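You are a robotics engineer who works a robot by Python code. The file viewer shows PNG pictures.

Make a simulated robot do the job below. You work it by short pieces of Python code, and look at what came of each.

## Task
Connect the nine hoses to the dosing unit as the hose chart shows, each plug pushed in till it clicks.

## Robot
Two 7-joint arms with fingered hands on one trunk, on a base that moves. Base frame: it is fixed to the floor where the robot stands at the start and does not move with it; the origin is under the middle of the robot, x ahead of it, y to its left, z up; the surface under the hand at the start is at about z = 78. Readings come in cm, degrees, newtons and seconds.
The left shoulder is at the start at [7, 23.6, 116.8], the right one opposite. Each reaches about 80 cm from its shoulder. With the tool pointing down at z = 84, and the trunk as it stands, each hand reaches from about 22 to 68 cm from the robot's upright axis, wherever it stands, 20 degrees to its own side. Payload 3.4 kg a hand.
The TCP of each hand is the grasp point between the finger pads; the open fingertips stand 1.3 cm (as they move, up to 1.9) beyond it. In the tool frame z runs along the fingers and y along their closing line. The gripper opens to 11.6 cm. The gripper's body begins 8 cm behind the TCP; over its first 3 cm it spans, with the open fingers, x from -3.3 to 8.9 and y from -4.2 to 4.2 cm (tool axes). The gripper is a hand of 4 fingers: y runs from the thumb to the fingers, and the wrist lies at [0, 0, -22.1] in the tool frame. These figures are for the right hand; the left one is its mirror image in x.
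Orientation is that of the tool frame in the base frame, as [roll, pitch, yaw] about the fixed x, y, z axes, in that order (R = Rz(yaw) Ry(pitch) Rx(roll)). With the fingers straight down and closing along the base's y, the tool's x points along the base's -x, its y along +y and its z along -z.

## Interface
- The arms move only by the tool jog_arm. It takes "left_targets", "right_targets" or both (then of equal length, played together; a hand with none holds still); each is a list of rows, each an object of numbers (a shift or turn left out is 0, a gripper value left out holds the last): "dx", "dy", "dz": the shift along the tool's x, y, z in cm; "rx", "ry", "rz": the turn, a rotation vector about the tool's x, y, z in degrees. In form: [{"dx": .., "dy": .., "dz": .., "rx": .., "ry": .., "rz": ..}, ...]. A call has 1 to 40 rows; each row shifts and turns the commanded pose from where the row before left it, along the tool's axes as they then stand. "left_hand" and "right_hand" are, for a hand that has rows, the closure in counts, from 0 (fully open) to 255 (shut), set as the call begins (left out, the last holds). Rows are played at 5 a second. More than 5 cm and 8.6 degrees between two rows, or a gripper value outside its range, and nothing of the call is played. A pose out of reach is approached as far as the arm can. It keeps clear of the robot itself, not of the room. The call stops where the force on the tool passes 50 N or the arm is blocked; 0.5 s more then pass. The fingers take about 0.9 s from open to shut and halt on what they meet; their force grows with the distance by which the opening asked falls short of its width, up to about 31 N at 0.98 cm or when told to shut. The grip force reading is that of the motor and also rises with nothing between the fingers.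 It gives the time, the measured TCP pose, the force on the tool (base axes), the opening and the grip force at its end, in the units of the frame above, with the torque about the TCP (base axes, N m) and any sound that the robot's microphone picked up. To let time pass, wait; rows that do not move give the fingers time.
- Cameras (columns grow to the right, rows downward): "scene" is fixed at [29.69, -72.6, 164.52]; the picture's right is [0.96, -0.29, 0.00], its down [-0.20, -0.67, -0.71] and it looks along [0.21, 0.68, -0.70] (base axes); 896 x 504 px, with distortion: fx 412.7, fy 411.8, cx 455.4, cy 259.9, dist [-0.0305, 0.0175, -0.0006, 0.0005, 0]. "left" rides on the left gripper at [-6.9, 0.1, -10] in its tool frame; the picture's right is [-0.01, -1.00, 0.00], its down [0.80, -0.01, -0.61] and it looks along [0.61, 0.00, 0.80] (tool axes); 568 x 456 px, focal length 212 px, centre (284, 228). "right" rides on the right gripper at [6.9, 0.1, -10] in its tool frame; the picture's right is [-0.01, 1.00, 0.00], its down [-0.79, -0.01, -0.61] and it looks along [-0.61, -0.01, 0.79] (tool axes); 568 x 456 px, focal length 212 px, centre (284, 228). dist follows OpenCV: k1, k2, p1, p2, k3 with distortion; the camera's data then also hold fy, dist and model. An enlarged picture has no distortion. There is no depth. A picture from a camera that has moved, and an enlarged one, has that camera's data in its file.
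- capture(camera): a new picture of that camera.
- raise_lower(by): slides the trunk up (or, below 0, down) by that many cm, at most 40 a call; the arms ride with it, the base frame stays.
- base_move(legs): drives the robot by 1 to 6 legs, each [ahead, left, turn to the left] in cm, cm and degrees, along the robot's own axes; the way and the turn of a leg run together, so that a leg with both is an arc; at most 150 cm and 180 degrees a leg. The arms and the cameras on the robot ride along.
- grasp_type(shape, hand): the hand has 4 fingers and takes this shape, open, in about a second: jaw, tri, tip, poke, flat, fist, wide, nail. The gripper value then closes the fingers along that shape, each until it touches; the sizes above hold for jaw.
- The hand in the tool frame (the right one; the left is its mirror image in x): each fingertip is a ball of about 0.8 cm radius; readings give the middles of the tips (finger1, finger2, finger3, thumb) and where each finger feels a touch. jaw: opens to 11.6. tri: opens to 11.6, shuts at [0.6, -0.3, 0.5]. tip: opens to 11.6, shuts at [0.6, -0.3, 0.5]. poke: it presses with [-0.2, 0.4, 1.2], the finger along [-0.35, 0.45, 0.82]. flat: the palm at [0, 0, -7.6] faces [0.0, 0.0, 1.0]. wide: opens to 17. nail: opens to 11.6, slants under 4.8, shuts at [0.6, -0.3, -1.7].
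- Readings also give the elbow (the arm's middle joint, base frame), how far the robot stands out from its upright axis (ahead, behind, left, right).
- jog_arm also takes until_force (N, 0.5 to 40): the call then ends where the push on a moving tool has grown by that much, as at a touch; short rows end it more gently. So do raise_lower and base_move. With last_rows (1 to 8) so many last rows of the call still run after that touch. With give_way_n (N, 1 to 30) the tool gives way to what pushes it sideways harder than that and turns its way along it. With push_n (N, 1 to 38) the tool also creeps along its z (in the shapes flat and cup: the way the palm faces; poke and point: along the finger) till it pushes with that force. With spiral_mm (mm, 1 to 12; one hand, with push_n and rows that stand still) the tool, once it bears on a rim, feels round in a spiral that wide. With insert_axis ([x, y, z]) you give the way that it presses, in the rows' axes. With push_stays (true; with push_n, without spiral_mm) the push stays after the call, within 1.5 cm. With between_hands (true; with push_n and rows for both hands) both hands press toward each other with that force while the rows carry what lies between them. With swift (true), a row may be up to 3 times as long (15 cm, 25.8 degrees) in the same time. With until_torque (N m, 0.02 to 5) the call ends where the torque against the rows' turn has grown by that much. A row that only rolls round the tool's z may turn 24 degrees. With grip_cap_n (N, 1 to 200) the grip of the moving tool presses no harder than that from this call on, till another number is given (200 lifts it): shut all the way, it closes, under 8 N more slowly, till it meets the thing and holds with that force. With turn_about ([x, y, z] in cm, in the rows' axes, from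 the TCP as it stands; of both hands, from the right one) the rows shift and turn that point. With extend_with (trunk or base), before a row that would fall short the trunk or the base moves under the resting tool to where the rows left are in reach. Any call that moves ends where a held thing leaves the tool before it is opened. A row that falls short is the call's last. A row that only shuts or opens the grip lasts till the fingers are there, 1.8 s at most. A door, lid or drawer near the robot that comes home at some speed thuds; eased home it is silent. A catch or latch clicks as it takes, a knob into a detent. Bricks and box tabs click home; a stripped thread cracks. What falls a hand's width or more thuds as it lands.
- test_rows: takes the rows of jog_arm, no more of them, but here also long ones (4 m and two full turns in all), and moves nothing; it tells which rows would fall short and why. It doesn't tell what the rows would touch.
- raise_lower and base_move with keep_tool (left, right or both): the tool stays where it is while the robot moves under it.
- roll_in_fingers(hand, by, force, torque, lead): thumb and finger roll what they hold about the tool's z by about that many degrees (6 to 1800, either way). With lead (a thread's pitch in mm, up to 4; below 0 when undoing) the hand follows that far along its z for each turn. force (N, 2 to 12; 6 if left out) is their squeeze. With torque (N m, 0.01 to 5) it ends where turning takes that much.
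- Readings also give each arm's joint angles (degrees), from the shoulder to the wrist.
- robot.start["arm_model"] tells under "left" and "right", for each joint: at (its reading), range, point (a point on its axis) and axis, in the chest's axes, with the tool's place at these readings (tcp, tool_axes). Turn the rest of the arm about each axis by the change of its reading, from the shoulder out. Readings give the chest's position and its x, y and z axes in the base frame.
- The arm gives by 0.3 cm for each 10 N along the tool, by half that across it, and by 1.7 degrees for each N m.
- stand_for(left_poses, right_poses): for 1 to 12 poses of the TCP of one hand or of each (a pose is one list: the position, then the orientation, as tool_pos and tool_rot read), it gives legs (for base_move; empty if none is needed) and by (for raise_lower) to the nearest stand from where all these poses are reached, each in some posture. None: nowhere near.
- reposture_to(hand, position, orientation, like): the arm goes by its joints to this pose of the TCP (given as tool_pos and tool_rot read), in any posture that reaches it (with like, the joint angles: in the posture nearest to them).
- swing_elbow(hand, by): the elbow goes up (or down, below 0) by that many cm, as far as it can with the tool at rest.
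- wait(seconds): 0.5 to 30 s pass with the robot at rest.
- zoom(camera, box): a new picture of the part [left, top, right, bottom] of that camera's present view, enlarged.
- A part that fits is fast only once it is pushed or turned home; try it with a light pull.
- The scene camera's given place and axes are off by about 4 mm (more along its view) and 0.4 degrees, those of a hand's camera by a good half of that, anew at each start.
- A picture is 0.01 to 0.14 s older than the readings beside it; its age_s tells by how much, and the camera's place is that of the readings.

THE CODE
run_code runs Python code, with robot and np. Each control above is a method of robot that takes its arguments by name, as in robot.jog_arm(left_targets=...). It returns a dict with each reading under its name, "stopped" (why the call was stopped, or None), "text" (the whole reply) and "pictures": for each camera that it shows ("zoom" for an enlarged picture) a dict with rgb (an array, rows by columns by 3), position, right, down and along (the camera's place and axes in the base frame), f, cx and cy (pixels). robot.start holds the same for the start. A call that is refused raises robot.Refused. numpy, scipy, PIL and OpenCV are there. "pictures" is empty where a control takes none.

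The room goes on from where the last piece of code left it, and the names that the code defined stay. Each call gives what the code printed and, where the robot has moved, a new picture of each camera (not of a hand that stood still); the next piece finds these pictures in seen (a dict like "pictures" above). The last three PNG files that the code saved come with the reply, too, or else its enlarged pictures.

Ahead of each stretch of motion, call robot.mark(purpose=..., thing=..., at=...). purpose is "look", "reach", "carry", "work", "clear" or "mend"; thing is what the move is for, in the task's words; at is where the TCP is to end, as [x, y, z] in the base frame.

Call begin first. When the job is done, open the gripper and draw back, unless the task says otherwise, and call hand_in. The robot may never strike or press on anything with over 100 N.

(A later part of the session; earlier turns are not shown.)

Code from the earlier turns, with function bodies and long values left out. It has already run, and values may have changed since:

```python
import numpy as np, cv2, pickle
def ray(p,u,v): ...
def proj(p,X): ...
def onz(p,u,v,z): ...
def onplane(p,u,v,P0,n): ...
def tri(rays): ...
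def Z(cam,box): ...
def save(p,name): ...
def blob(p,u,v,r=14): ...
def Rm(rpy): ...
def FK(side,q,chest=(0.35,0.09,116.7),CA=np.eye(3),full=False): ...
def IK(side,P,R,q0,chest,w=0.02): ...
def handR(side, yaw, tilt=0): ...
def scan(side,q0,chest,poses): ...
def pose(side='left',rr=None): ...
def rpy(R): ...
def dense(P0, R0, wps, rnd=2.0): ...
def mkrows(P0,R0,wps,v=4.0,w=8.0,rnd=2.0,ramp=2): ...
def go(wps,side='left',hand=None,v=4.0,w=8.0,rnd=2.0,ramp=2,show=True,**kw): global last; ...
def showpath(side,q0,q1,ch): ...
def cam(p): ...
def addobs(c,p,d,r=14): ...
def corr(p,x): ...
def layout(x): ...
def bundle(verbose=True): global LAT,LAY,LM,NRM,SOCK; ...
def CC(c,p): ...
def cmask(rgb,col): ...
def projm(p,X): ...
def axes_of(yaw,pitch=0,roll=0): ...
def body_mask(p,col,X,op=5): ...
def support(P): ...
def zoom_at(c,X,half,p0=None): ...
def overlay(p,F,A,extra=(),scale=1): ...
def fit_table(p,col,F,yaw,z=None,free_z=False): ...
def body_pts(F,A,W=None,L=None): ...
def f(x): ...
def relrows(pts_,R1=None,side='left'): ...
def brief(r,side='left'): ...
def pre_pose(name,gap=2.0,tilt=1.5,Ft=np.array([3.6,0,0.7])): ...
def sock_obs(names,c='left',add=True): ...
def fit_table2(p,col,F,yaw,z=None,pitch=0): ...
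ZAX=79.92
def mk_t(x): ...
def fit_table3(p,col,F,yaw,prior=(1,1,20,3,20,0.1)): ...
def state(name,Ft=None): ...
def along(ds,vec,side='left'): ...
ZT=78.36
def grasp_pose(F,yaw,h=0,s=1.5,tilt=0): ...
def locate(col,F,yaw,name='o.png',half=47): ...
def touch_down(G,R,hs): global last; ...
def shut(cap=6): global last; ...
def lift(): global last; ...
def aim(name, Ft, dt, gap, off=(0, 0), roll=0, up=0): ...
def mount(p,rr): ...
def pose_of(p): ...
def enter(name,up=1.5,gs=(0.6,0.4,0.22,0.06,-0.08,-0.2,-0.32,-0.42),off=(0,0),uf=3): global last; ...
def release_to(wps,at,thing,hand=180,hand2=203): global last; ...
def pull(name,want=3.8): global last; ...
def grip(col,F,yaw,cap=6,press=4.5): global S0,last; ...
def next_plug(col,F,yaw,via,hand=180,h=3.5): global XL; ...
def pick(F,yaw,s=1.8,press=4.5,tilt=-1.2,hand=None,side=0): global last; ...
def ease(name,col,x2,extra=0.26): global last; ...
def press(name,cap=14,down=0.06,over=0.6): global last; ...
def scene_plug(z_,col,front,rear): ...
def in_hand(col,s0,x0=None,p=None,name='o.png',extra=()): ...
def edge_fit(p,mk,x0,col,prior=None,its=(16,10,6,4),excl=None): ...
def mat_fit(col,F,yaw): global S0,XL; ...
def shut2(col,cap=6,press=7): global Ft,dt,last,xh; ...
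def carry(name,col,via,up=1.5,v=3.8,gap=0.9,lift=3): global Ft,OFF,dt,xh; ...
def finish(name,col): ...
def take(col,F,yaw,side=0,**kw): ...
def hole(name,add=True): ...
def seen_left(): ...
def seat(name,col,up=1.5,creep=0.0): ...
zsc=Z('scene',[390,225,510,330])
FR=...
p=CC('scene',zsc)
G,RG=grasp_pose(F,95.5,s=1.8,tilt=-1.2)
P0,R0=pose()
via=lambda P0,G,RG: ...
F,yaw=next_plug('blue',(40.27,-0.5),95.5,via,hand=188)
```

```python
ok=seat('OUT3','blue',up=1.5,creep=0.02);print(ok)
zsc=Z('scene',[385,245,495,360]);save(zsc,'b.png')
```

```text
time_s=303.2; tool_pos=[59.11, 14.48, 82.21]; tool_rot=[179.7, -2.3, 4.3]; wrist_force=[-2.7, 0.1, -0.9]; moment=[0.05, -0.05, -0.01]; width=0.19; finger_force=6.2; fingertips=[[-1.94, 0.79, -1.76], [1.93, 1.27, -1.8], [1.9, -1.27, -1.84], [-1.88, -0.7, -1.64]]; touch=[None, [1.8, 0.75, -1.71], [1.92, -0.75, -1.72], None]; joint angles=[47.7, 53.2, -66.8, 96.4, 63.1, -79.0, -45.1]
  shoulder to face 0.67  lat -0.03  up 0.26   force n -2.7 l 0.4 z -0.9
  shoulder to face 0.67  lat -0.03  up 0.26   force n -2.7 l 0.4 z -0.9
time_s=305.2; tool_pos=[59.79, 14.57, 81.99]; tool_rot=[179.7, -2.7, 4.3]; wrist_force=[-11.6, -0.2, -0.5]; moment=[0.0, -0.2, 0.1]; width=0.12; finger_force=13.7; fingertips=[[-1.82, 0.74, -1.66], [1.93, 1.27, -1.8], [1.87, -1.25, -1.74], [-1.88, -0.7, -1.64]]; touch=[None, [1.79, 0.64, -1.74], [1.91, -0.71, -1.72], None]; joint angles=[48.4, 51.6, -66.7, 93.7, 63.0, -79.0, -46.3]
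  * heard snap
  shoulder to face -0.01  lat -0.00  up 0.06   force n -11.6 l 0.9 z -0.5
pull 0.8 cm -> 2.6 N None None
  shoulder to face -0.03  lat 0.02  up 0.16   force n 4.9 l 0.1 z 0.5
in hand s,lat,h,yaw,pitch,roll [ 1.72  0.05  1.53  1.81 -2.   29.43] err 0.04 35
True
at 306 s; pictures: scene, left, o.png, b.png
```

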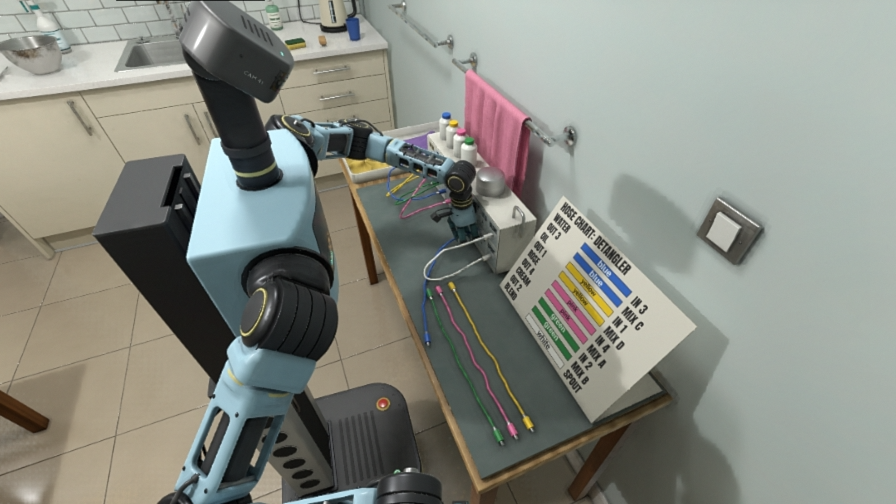

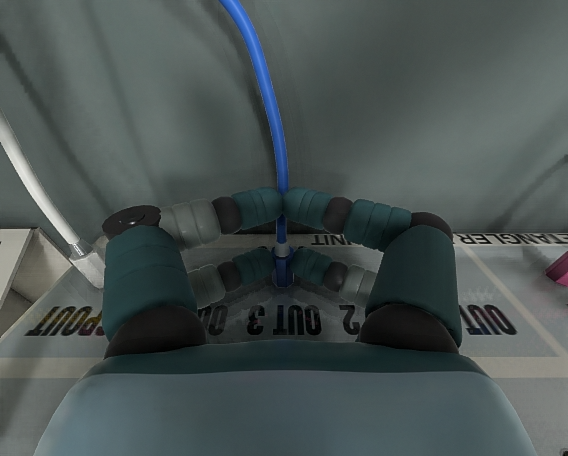

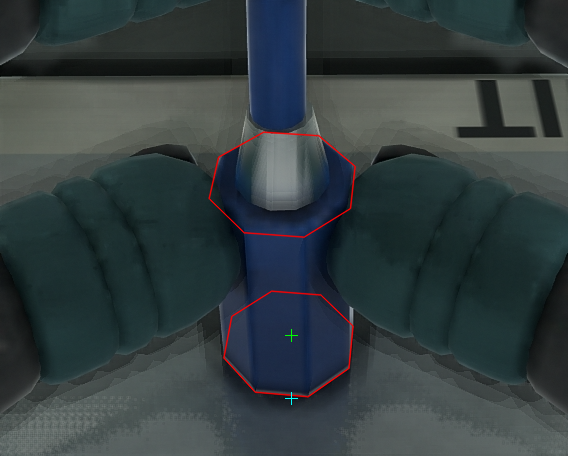

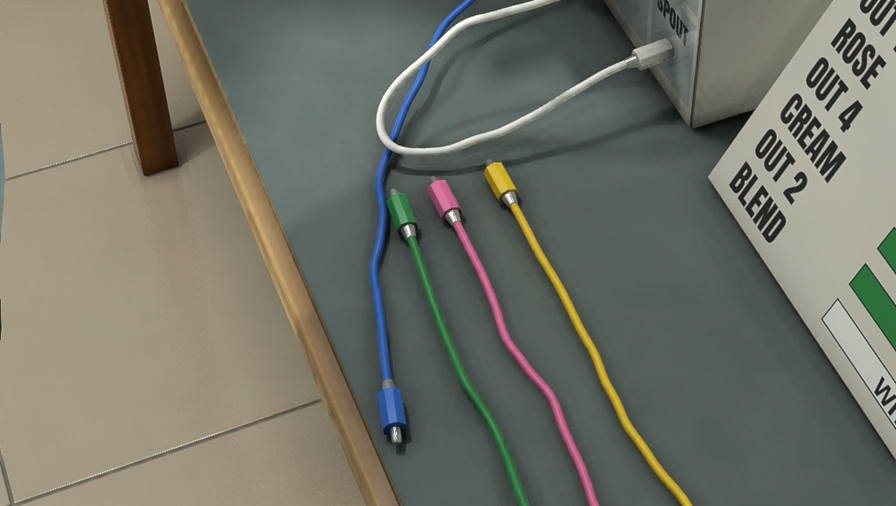

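```python
F,yaw=scene_plug(zsc,'green',(397,197),(406,225))
F,yaw=next_plug('green',F,96,lambda P0,G,RG:[(P0-NRM*6+[0,0,6],handR('left',15,0)),(G+[-1,11,11],handR('left',70,0)),(G+[-1,0,10],RG),(G+[0,-0.5,6],RG)],hand=188)
```

```text
green [45.96  0.5  79.92] 75.2 8.4
released None None [-0.1, -0.2, 0.2]
time_s=312.7; tool_pos=[46.26, -3.16, 81.82]; tool_rot=[179.9, 1.1, 96.2]; wrist_force=[-0.1, -0.6, 0.8]; moment=[0.01, 0.0, 0.02]; width=2.1; finger_force=0.1; fingertips=[[-1.9, 1.88, -1.9], [1.88, 1.94, -1.78], [1.84, -1.86, -1.72], [-1.88, -1.98, -1.62]]; joint angles=[36.5, 35.7, -69.1, 116.6, 46.7, -93.9, 77.0]
Traceback (most recent call last):
  File "code103", line 3, in <module>
    F,yaw=next_plug('green',F,96,lambda P0,G,RG:[(P0-NRM*6+[0,0,6],handR('left',15,0)),(G+[-1,11,11],handR('left',70,0)),(G+[-1,0,10],RG),(G+[0,-0.5,6],RG)],hand=188)
          ~~~~~~~~~^^^^^^^^^^^^^^^^^^^^^^^^^^^^^^^^^^^^^^^^^^^^^^^^^^^^^^^^^^^^^^^^^^^^^^^^^^^^^^^^^^^^^^^^^^^^^^^^^^^^^^^^^^^^^^^^^^^^^^^^^^^^^^^^^^^^^^^^^^^^^^^^^^^
  File "code69", line 6, in next_plug
    F,yaw,XL=locate(col,F,yaw);return F,yaw
             ~~~~~~^^^^^^^^^^^
  File "code47", line 12, in locate
    if best is None or (e+0.1)/n<(best[1]+0.1)/best[2]: best=(x,e,n)
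                       ~~~~~~~^~
ZeroDivisionError: float division by zero
at 313 s; pictures: scene, left, 424_zoom.png
```

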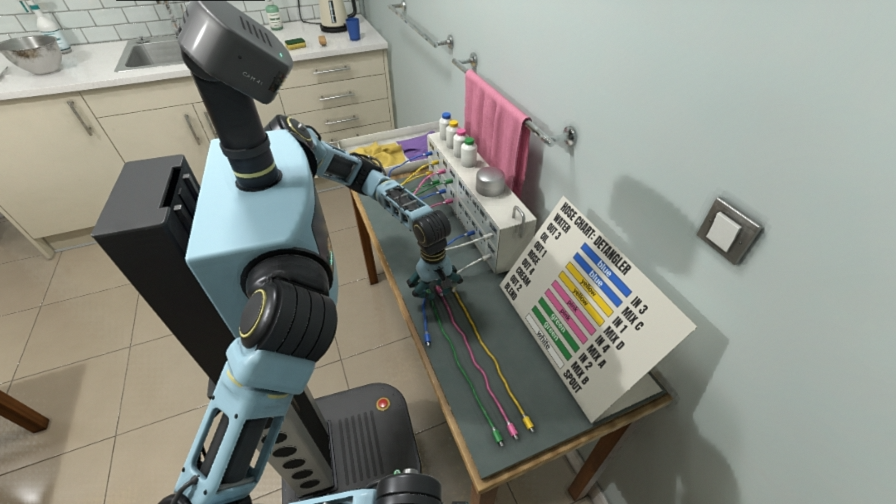

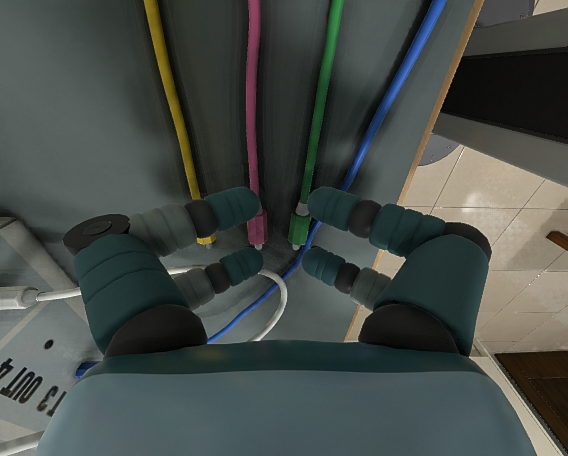

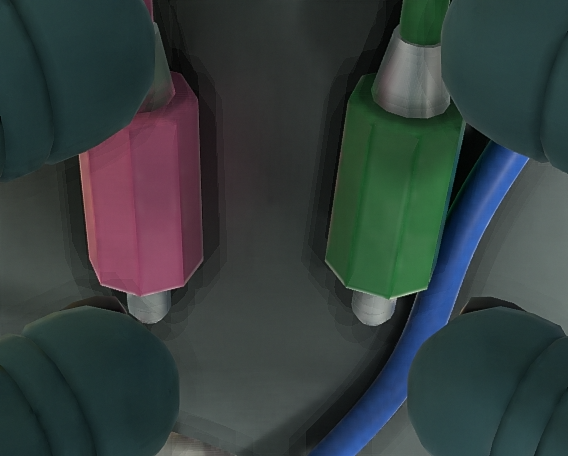

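```python
def locate(col,F,yaw,name='o.png',half=47):
    zw=zoom_at('left',np.array(F)-axes_of(yaw)[:,0]*1.2,half);p=CC('left',zw);best=None
    starts=[(F,yaw)]
    try:
        F2,y2,e=fit_table(p,col,F,yaw);starts.append((F2,y2))
    except Exception: pass
    for F_,y_ in starts:
        for rol in(0,22):
            try: x,e,n=edge_fit(p,mk_t,[F_[0],F_[1],y_,0,rol,0],col,prior=(1,1,20,6,40,0.1),its=(20,12,8,5,4))
            except Exception: continue
            if n>25 and (best is None or (e+0.1)/n<(best[1]+0.1)/best[2]): best=(x,e,n)
    x,e,n=best;F,A=mk_t(x);save(overlay(p,F,A),name)
    print('plug x,y,yaw,pitch,roll,dz',x,'err',round(e,2),n)
    return F,x[2],x
pl=CC('left',seen['left'])
Fp,yp,Xp=locate('pink',onz(pl,257,240,ZAX),96,name='a.png')
F,yaw,XL=locate('green',onz(pl,298,240,ZAX),93)
B=axes_of(yaw);print('pink',B.T@(Fp-F))
for nm,uvs in {'blue':[(275,288),(300,257),(312,232),(346,183),(375,122),(410,52)],'green':[(308,190),(314,150),(322,90),(330,40)],'pink':[(255,185),(252,150),(252,90),(253,40)],'yellow':[(193,188),(180,130),(165,60)]}.items():
    print(nm,[np.round((B.T@(onz(pl,*uv,79.55)-F))[:2],1).tolist() for uv in uvs])
```

```text
plug x,y,yaw,pitch,roll,dz [47.71 -0.   95.36 -1.65  0.   -0.06] err 0.08 64
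plug x,y,yaw,pitch,roll,dz [44.86 -0.27 90.73 -1.31 -5.33 -0.07] err 0.09 71
pink [ 0.23 -2.85  0.01]
blue [[6.1, -1.2], [2.0, 0.5], [-0.6, 1.0], [-4.6, 2.5], [-8.1, 3.1], [-11.1, 3.6]]
green [[-3.9, 0.2], [-6.4, 0.1], [-9.3, -0.0], [-11.1, -0.1]]
pink [[-3.9, -3.2], [-6.0, -3.4], [-8.9, -3.5], [-10.8, -3.4]]
yellow [[-3.3, -7.1], [-6.7, -7.3], [-9.6, -7.4]]
at 313 s; pictures: a.png, o.png
```

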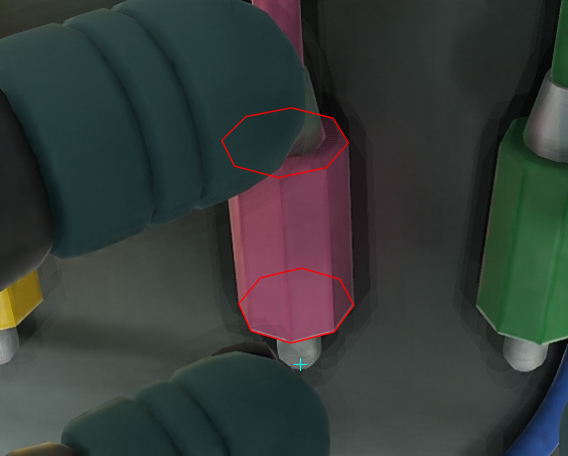

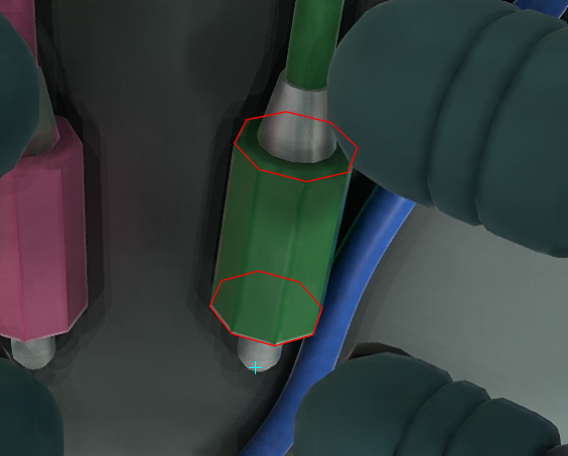

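```python
robot.mark(purpose='reach',thing='green hose behind its plug',at=grasp_pose(F,yaw,s=5.0)[0].tolist())
G,R=grasp_pose(F,yaw,s=5.0);G=G+axes_of(yaw)[:,1]*(-0.1)
go([(G+[0,0,2.0],R),(G+[0,0,0.1],R)],v=1.8,rnd=0.8,hand=224,show=False)
last=robot.jog_arm(left_targets=[{'dz':0}]*3,push_n=3.5);brief(last)
za=Z('left',[215,170,350,298])
```

```text
time_s=315.1; tool_pos=[45.07, -7.27, 78.3]; tool_rot=[179.9, 0.1, 90.6]; wrist_force=[-0.1, 1.4, 4.0]; mean force=[0.39, 0.5, 1.18]; moment=[-0.04, 0.0, -0.06]; width=1.39; finger_force=0.2; fingertips=[[-1.94, 1.51, -1.82], [1.97, 1.51, -1.81], [1.96, -1.45, -1.74], [-1.92, -1.48, -1.65]]; touch=[None, [2.0, 1.25, -0.92], [1.98, -1.17, -0.85], [-1.74, -1.11, -0.99]]; joint angles=[36.7, 27.4, -75.7, 108.5, 42.0, -91.3, 74.9]
at 315 s; pictures: scene, left, 432_zoom.png
```

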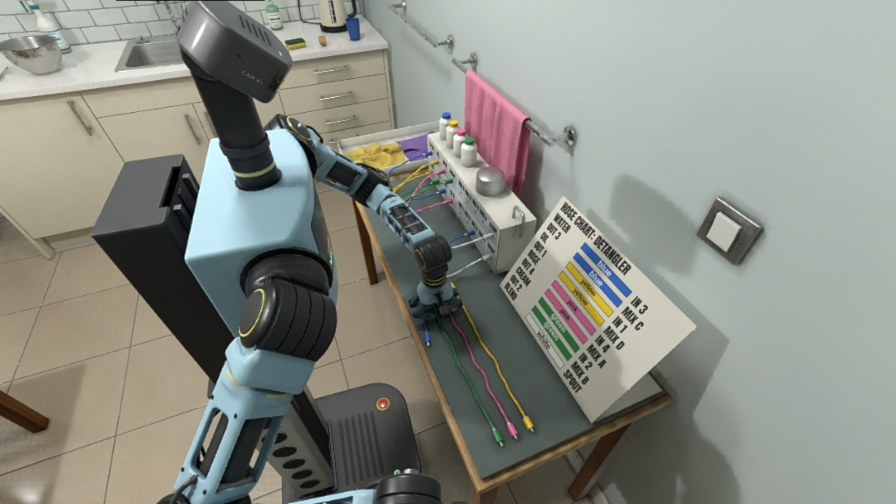

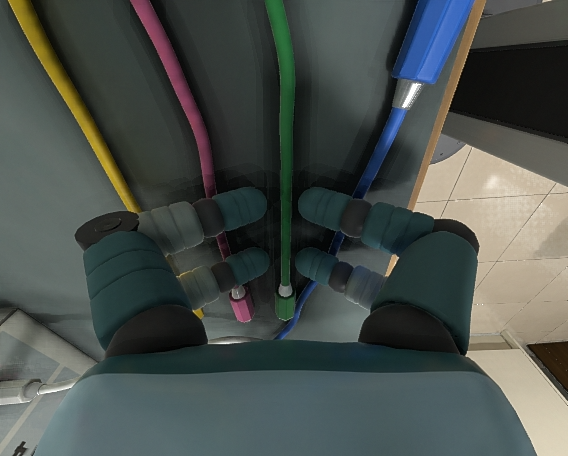

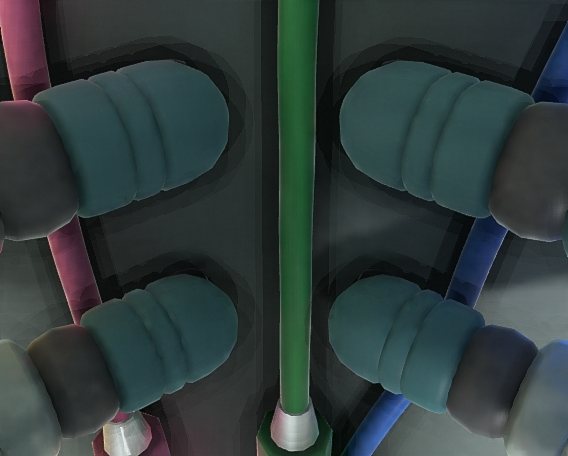

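```python
last=robot.jog_arm(left_targets=[{'dz':0}]*5,left_hand=255,grip_cap_n=7,push_n=3);brief(last)
robot.mark(purpose='carry',thing='green hose plug to free mat',at=[43.5,19,80])
P0,R0=pose();go([(P0+[0,0,4],R0)],v=2)
za=Z('left',[215,190,350,330])
```

```text
time_s=316.5; tool_pos=[45.07, -7.32, 78.34]; tool_rot=[179.8, 0.1, 90.6]; wrist_force=[-0.3, -1.7, 3.1]; mean force=[-0.41, -0.14, 4.78]; moment=[0.03, -0.01, 0.03]; width=0.0; finger_force=7.4; fingertips=[[-1.99, 0.82, -1.68], [1.87, 0.77, -1.74], [1.86, -0.73, -1.77], [-2.0, -0.64, -1.72]]; touch=[None, [1.87, 0.51, -0.82], [1.86, -0.58, -0.82], None]; joint angles=[36.7, 27.3, -75.7, 108.6, 41.9, -91.5, 75.0]
time_s=318.0; tool_pos=[45.22, -7.16, 82.27]; tool_rot=[179.9, 0.1, 90.6]; wrist_force=[-0.3, 0.4, -1.5]; moment=[0.01, -0.01, 0.0]; width=0.0; finger_force=7.3; fingertips=[[-1.99, 0.82, -1.68], [1.87, 0.77, -1.74], [1.86, -0.73, -1.77], [-2.0, -0.64, -1.72]]; joint angles=[38.6, 27.8, -72.9, 113.9, 45.1, -97.2, 76.6]
at 318 s; pictures: scene, left, 436_zoom.png
```

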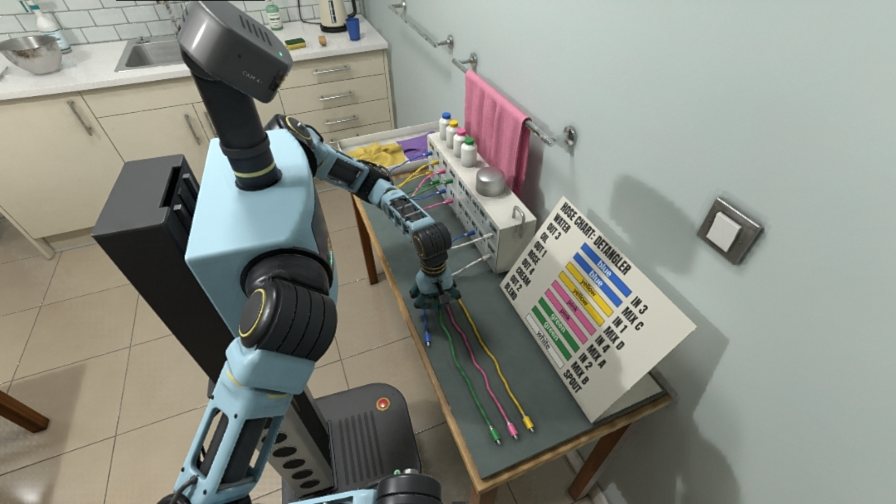

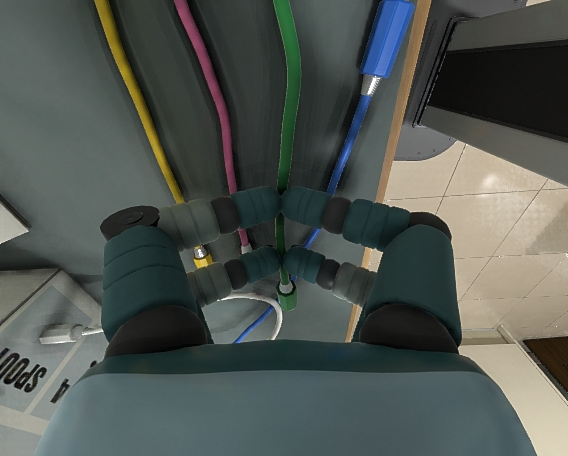

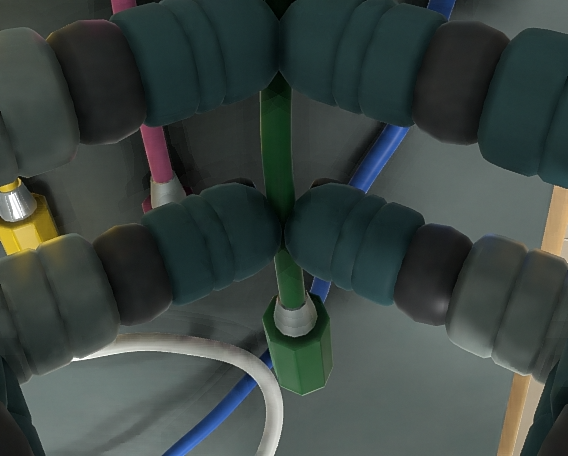

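```python
P0,R0=pose();Rl=handR('left',55,0);T=np.array([43.5,19,78.95])
go([((42,-5,87),R0),((40.8,5,87),handR('left',88,0)),((42,16,83.5),handR('left',62,0)),(T+[-0.2,-0.3,1.5],Rl),(T,Rl)],v=4,rnd=2)
last=robot.jog_arm(left_targets=[{'dz':0}],left_hand=200);brief(last)
pl=CC('left',robot.capture(camera='left')['pictures']['left'])
P,R=pose();F,yaw,XL=locate('green',np.r_[(P+R[:,0]*6.9)[:2],ZAX],55)
```

```text
time_s=320.7; tool_pos=[43.32, 18.89, 79.08]; tool_rot=[-179.7, -0.2, 55.3]; wrist_force=[-0.6, -0.4, -0.2]; moment=[0.0, 0.01, 0.02]; width=0.0; finger_force=7.1; fingertips=[[-1.99, 0.82, -1.68], [1.87, 0.77, -1.74], [1.86, -0.73, -1.77], [-2.0, -0.64, -1.72]]; joint angles=[26.2, 78.2, -65.2, 123.1, 57.5, -66.0, 14.7]
time_s=321.7; tool_pos=[43.29, 18.89, 79.09]; tool_rot=[-179.7, -0.2, 55.3]; wrist_force=[0.0, 0.3, 0.9]; mean force=[0.12, -0.27, 0.3]; moment=[0.02, -0.01, 0.01]; width=2.52; finger_force=0.1; fingertips=[[-1.92, 2.02, -1.75], [1.85, 2.13, -1.69], [1.9, -2.06, -1.71], [-1.84, -1.92, -1.66]]; joint angles=[26.2, 78.2, -65.2, 123.2, 57.4, -66.0, 14.8]
plug x,y,yaw,pitch,roll,dz [46.9  25.44 58.64 -6.31 28.33 -0.21] err 0.72 72
at 322 s; pictures: scene, left, o.png
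```

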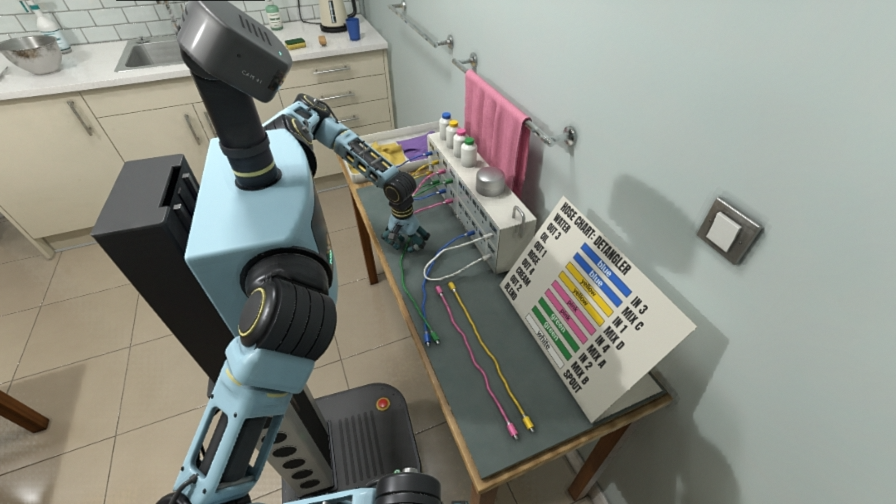

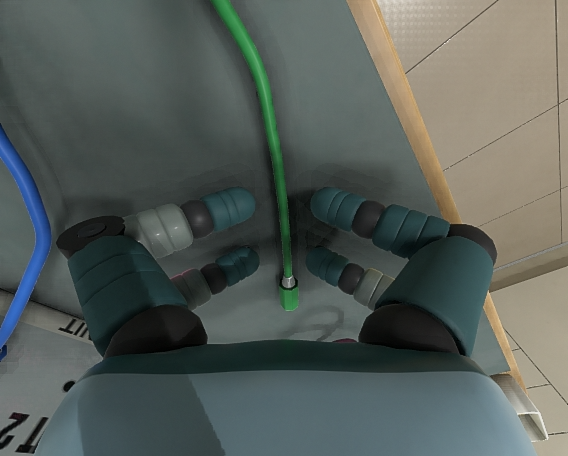

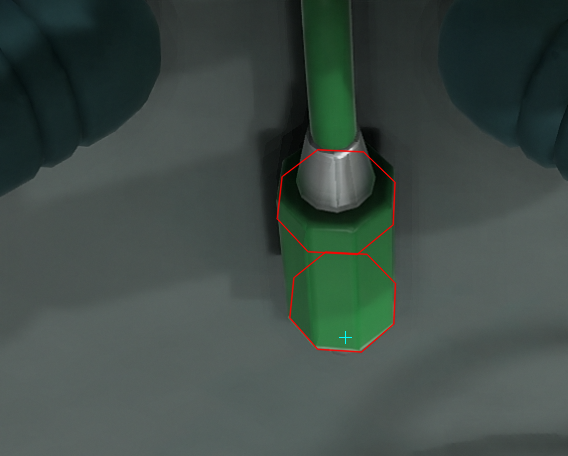

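```python
zw=zoom_at('left',F-axes_of(yaw)[:,0]*1.2,47);p=CC('left',zw);best=None
for back in(0.3,0.6,0.9):
    F0=F-axes_of(yaw)[:,0]*back
    x,e,n=edge_fit(p,mk_t,[F0[0],F0[1],yaw,-1.5,28,0],'green',prior=(1,1,20,0.05,40,0.002),its=(14,10,6,4));print(x,e,n)
    if best is None or e<best[1]: best=(x,e)
XL=best[0];F=mk_t(XL)[0];yaw=XL[2];save(overlay(p,*mk_t(XL)),'o.png')
G,R=grasp_pose(F,yaw,s=1.75,tilt=-1.2);P0,R0=pose()
robot.mark(purpose='reach',thing='green hose plug',at=G.tolist())
G[2]=ZT+0.1
go([(np.r_[G[:2],P0[2]+0.1],R),(G,R)],v=1.6,rnd=0.4,show=False)
last=robot.jog_arm(left_targets=[{'dz':0}]*3,push_n=4.5);brief(last)
x=mat_fit('green',F,yaw)
```

```text
[46.71 25.2  58.22 -1.5  26.23 -0.  ] 0.48038514985922165 63
[46.71 25.2  58.22 -1.5  26.46 -0.  ] 0.534207891807509 63
[46.71 25.2  58.21 -1.5  26.46 -0.  ] 0.5439359785903003 63
time_s=324.6; tool_pos=[44.87, 22.29, 78.36]; tool_rot=[179.8, 1.1, 57.8]; wrist_force=[-0.5, 0.3, 6.1]; mean force=[-0.16, -0.12, 2.98]; moment=[0.11, -0.09, 0.02]; width=2.47; finger_force=0.1; fingertips=[[-1.96, 2.14, -1.7], [1.88, 2.05, -1.8], [1.97, -2.12, -1.85], [-1.84, -1.92, -1.66]]; touch=[None, [2.25, 1.89, -0.87], [2.29, -1.9, -0.91], None]; joint angles=[26.2, 79.8, -63.9, 116.4, 63.8, -61.9, 8.3]
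on mat [46.6  25.31 59.74 -1.87 50.54 -0.08] 0.13 s 1.66 lat -0.21 rel yaw 1.9
at 325 s; pictures: scene, left, o.png, a.png
```

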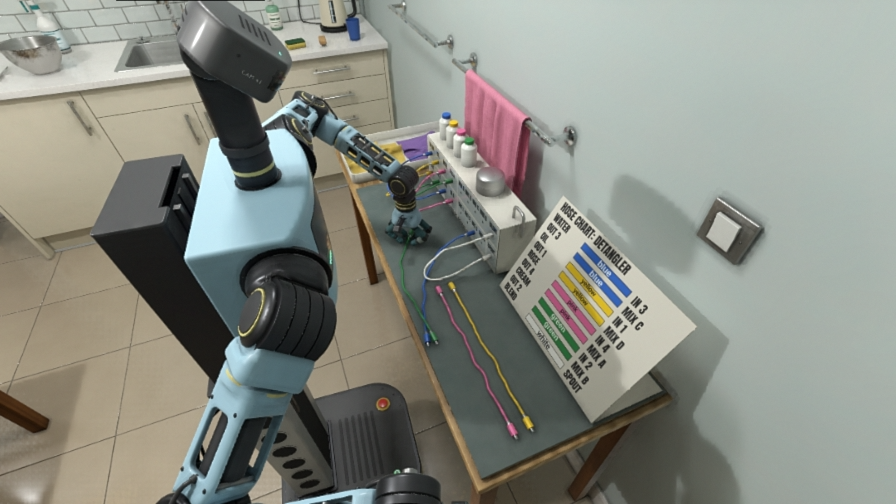

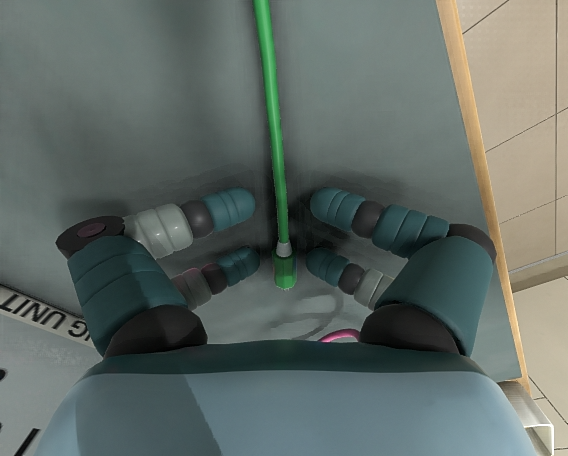

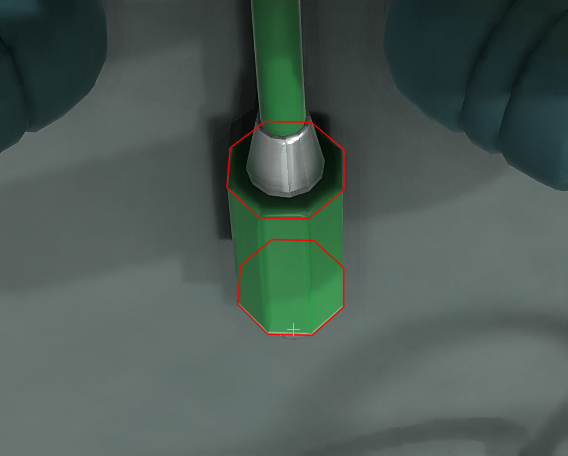

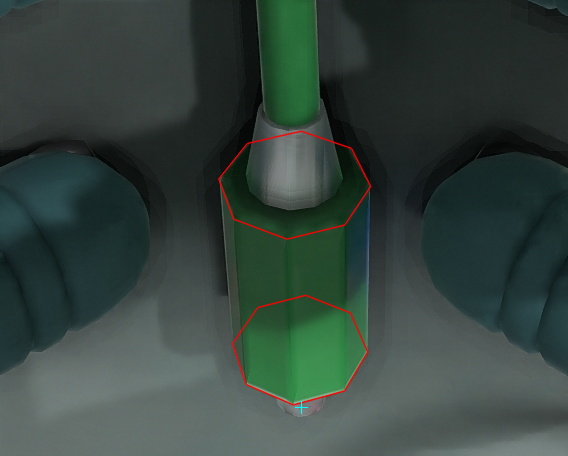

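```python
if shut2('green',press=4.5):
    carry('OUT2','green',lambda Pp,Rp:[((51,21,83.3),handR('left',20,0)),(Pp-NRM*1.5+[0,0.2,0.4],Rp)],lift=2.5,v=4)
```

```text
shut [44.85, 22.32, 78.33] [-0.9, 0.9, 3.6] 6.0 [[-1.89, 0.81, -1.71], [1.92, 1.16, -1.82], [1.9, -1.2, -1.8], [-1.88, -0.7, -1.66]] [None, [1.9, 0.7, -1.65], [1.95, -0.69, -1.65], [-1.49, -0.17, -1.1]]
in hand s,lat,h,yaw,pitch,roll [ 1.66  0.05  1.6   1.62  0.35 17.22] err 0.02 42
time_s=329.3; tool_pos=[57.52, 19.37, 81.99]; tool_rot=[179.9, -1.2, 3.8]; wrist_force=[0.3, 0.4, 0.1]; moment=[-0.03, -0.02, 0.03]; width=0.14; finger_force=6.1; fingertips=[[-1.89, 0.81, -1.71], [1.96, 1.38, -1.76], [1.9, -1.2, -1.8], [-1.88, -0.7, -1.66]]; touch=[None, [1.81, 0.77, -1.67], [1.93, -0.72, -1.78], None]; joint angles=[41.8, 59.4, -60.7, 97.5, 64.8, -78.4, -51.8]
in hand s,lat,h,yaw,pitch,roll [ 1.66  0.04  1.56  1.19 -1.13 18.15] err 0.08 23
  shoulder to face 1.82  lat -0.05  up -0.04   force n 0.3 l 0.4 z 0.1
hole OUT2 lat -0.01 up 0.12 -> aim lat 0.12 up 0.10 [  59   51 2341]
at 329 s; pictures: scene, left, a.png, o.png
```

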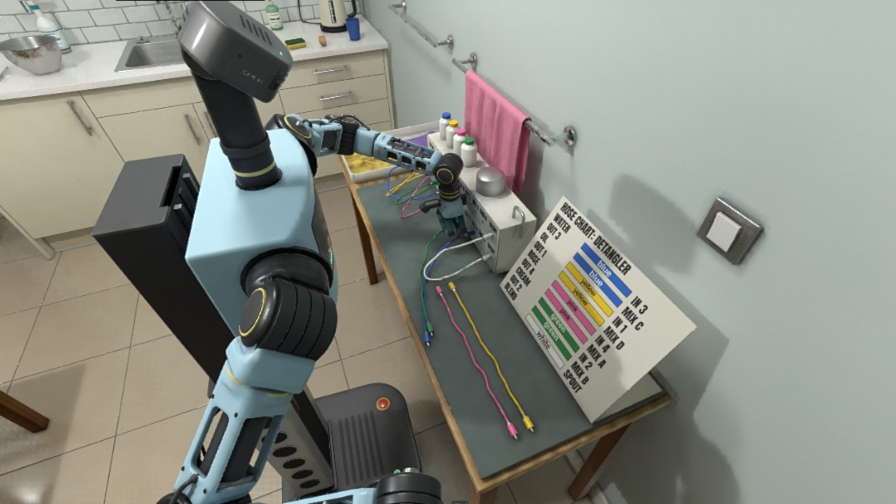

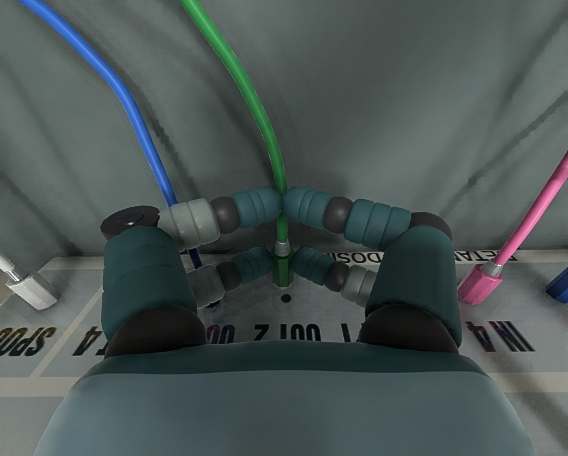

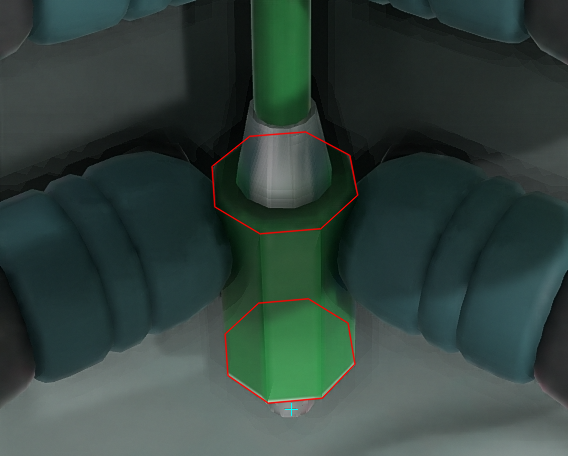

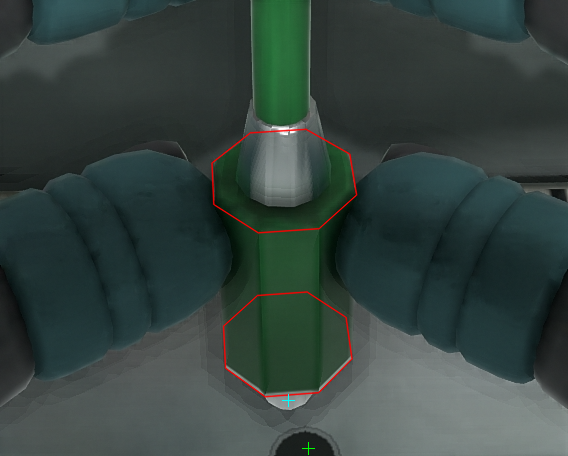

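```python
ok=seat('OUT2','green',up=1.5,creep=-0.02);print(ok)
zsc=Z('scene',[385,245,495,360]);save(zsc,'b.png')
```

```text
time_s=331.1; tool_pos=[58.56, 19.59, 81.98]; tool_rot=[-180.0, -2.9, 4.4]; wrist_force=[-1.8, -0.5, -0.3]; moment=[0.01, -0.01, 0.0]; width=0.12; finger_force=6.2; fingertips=[[-1.89, 0.81, -1.71], [1.96, 1.38, -1.76], [1.9, -1.2, -1.8], [-1.88, -0.7, -1.66]]; touch=[None, [1.93, 0.73, -1.84], [1.86, -0.7, -1.64], None]; joint angles=[42.2, 58.6, -60.4, 96.0, 63.8, -77.5, -51.9]
  shoulder to face 0.81  lat 0.11  up 0.05   force n -1.8 l -0.3 z -0.3
CHECK entry
in hand s,lat,h,yaw,pitch,roll [ 1.66  0.02  1.54  1.34 -2.43 18.19] err 0.12 35
False
at 331 s; pictures: scene, left, a.png, b.png
```

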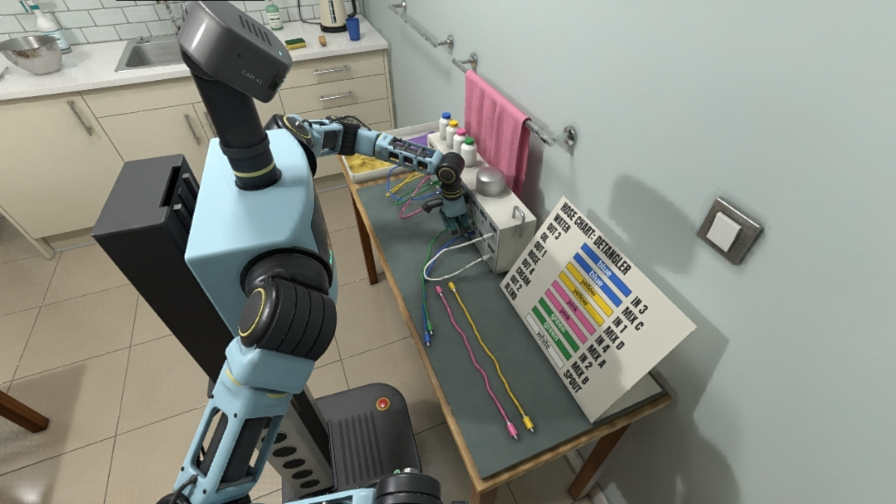

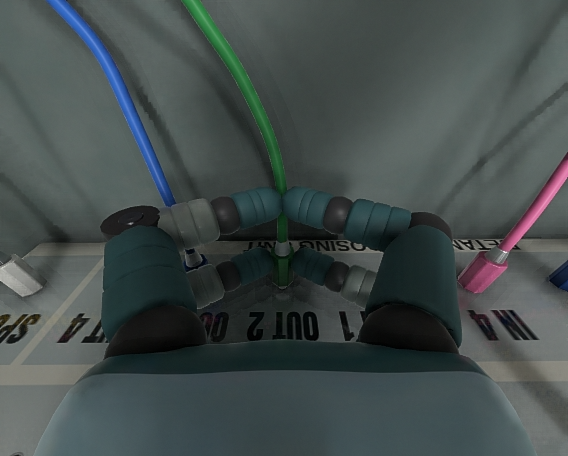

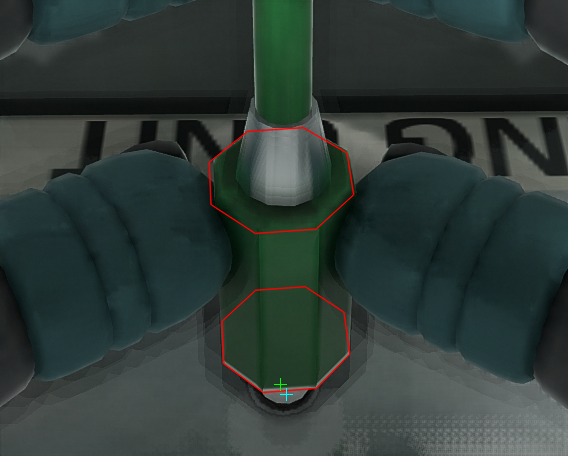

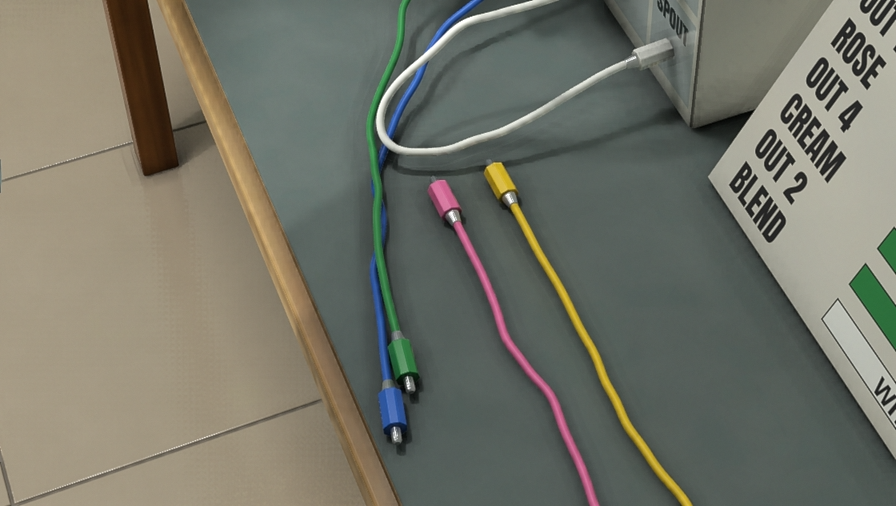

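```python
ok=finish('OUT2','green');print(ok)
```

```text
shoulder to face 0.81  lat 0.11  up 0.05   force n -1.8 l -0.3 z -0.3
time_s=333.5; tool_pos=[59.35, 19.55, 82.0]; tool_rot=[179.9, -3.1, 4.4]; wrist_force=[-12.9, -1.1, 1.1]; moment=[0.0, -0.22, 0.01]; width=0.09; finger_force=14.1; fingertips=[[-1.9, 0.71, -1.74], [1.92, 1.23, -1.83], [1.9, -1.2, -1.8], [-1.88, -0.7, -1.66]]; touch=[None, [1.8, 0.6, -1.69], [1.93, -0.67, -1.67], None]; joint angles=[43.1, 56.8, -60.4, 93.1, 63.5, -77.7, -53.3]
  * heard snap
  shoulder to face 0.03  lat -0.00  up 0.08   force n -12.9 l 0.1 z 1.1
pull 0.87 cm -> 2.9 N None None
  shoulder to face 0.08  lat 0.15  up 0.04   force n 4.6 l 1.2 z 1.6
in hand s,lat,h,yaw,pitch,roll [ 1.66  0.03  1.58  1.69 -1.36 18.11] err 0.02 36
True
at 335 s; pictures: scene, left, o.png
```

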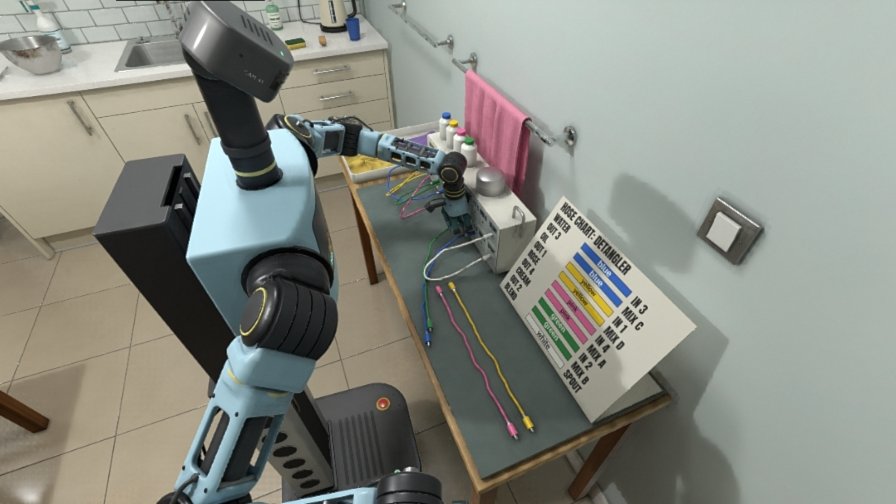

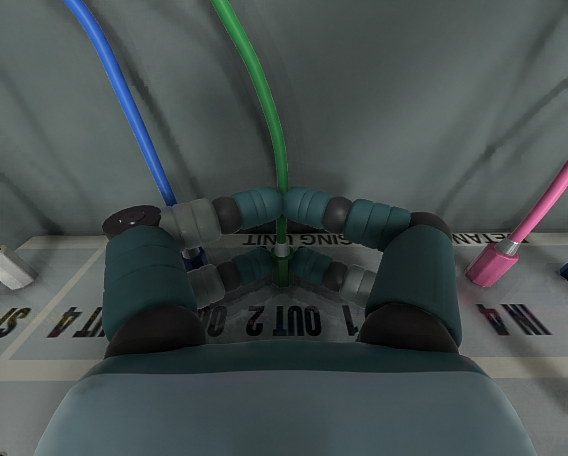

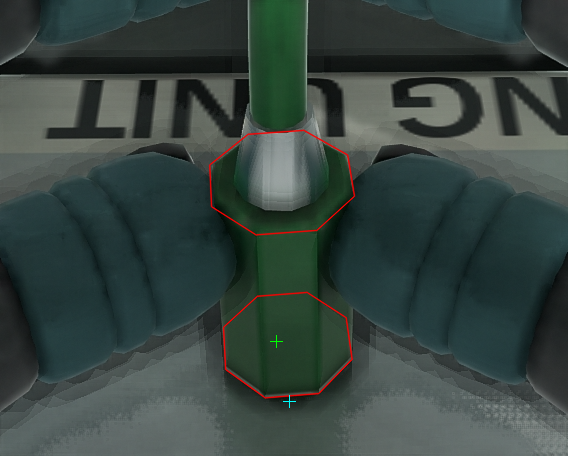

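```python
F,yaw=next_plug('pink',(47.71,0.0),95.4,lambda P0,G,RG:[(P0-NRM*6+[0,-1,6],handR('left',15,0)),(G+[-1,12,13],handR('left',70,0)),(G+[-1,0,12],RG),(G+[0,-0.7,6],RG)],hand=202)
```

```text
released None None [-0.4, 0.5, -0.6]
time_s=341.6; tool_pos=[47.86, -3.72, 81.95]; tool_rot=[-179.8, 1.1, 95.1]; wrist_force=[-0.4, -0.4, 0.6]; moment=[0.03, -0.01, 0.01]; width=2.13; finger_force=0.1; fingertips=[[-1.84, 1.9, -1.81], [1.82, 1.93, -1.82], [1.89, -1.87, -1.61], [-1.87, -1.85, -1.61]]; joint angles=[38.8, 33.7, -69.6, 112.8, 48.1, -93.5, 74.8]
plug x,y,yaw,pitch,roll,dz [47.69  0.12 95.5  -1.84 -0.04  0.02] err 0.02 71
at 342 s; pictures: scene, left, o.png
```

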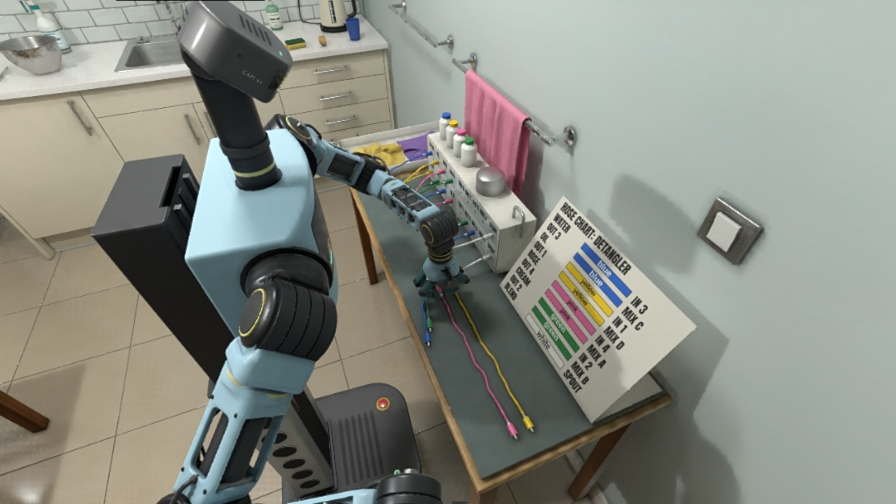

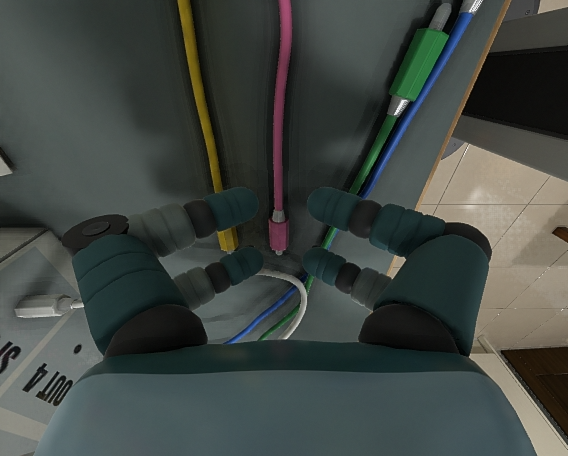

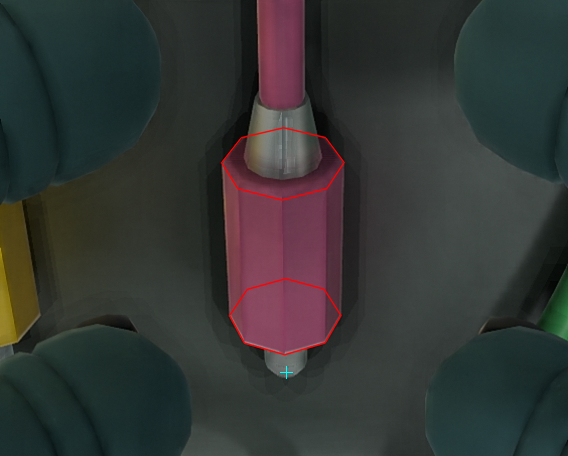

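```python
if take('pink',F,yaw,side=0.22):
    carry('OUT4','pink',lambda Pp,Rp:[((43,-3.5,86),handR('left',92,0)),((41.5,3,87.5),handR('left',85,0)),((43.5,11,86),handR('left',55,0)),((51,12,83.6),handR('left',12,0)),(Pp-NRM*2.5+[0,0.4,0.5],Rp)],lift=4,v=4.4)
    zsc=Z('scene',[385,225,505,375]);save(zsc,'a.png')
```

```text
down [47.77, -3.68, 78.39] [179.9, 0.9, 95.7] [-0.2, 0.6, 4.3] [None, [1.95, 3.78, -2.13], [2.34, -1.59, -0.94], [-1.37, -1.66, -0.82]]
on mat [47.74  0.22 95.49 -1.59  0.59 -0.09] 0.11 s 1.84 lat 0.28 rel yaw -0.2
shut [47.75, -3.67, 78.31] [-0.5, -0.3, 3.1] 5.8 [[-1.94, 0.89, -1.73], [1.91, 1.31, -1.8], [1.95, -1.19, -1.79], [-1.95, -0.69, -1.6]] [None, [1.92, 0.7, -1.64], [1.85, -0.63, -1.59], [-1.34, -0.27, -0.99]]
in hand s,lat,h,yaw,pitch,roll [  1.84   0.03   1.7    0.78  -0.78 -15.61] err 0.03 45
time_s=349.6; tool_pos=[58.17, 9.62, 81.84]; tool_rot=[179.8, -2.6, 4.5]; wrist_force=[-0.5, 0.3, -0.4]; moment=[0.02, -0.04, -0.09]; width=0.3; finger_force=5.4; fingertips=[[-1.87, 0.77, -1.88], [1.91, 1.31, -1.8], [1.95, -1.19, -1.79], [-1.95, -0.69, -1.6]]; touch=[None, [1.87, 0.64, -1.9], [1.96, -0.56, -1.7], None]; joint angles=[49.4, 47.7, -70.6, 98.3, 60.2, -80.5, -37.1]
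in hand s,lat,h,yaw,pitch,roll [  1.84   0.02   1.67   0.33  -2.15 -16.26] err 0.08 34
  shoulder to face 1.96  lat 0.17  up -0.03   force n -0.5 l 0.3 z -0.4
hole OUT4 lat 0.02 up 0.08 -> aim lat 0.18 up 0.14 [  58   52 2334]
at 350 s; pictures: scene, left, o.png, a.png
```

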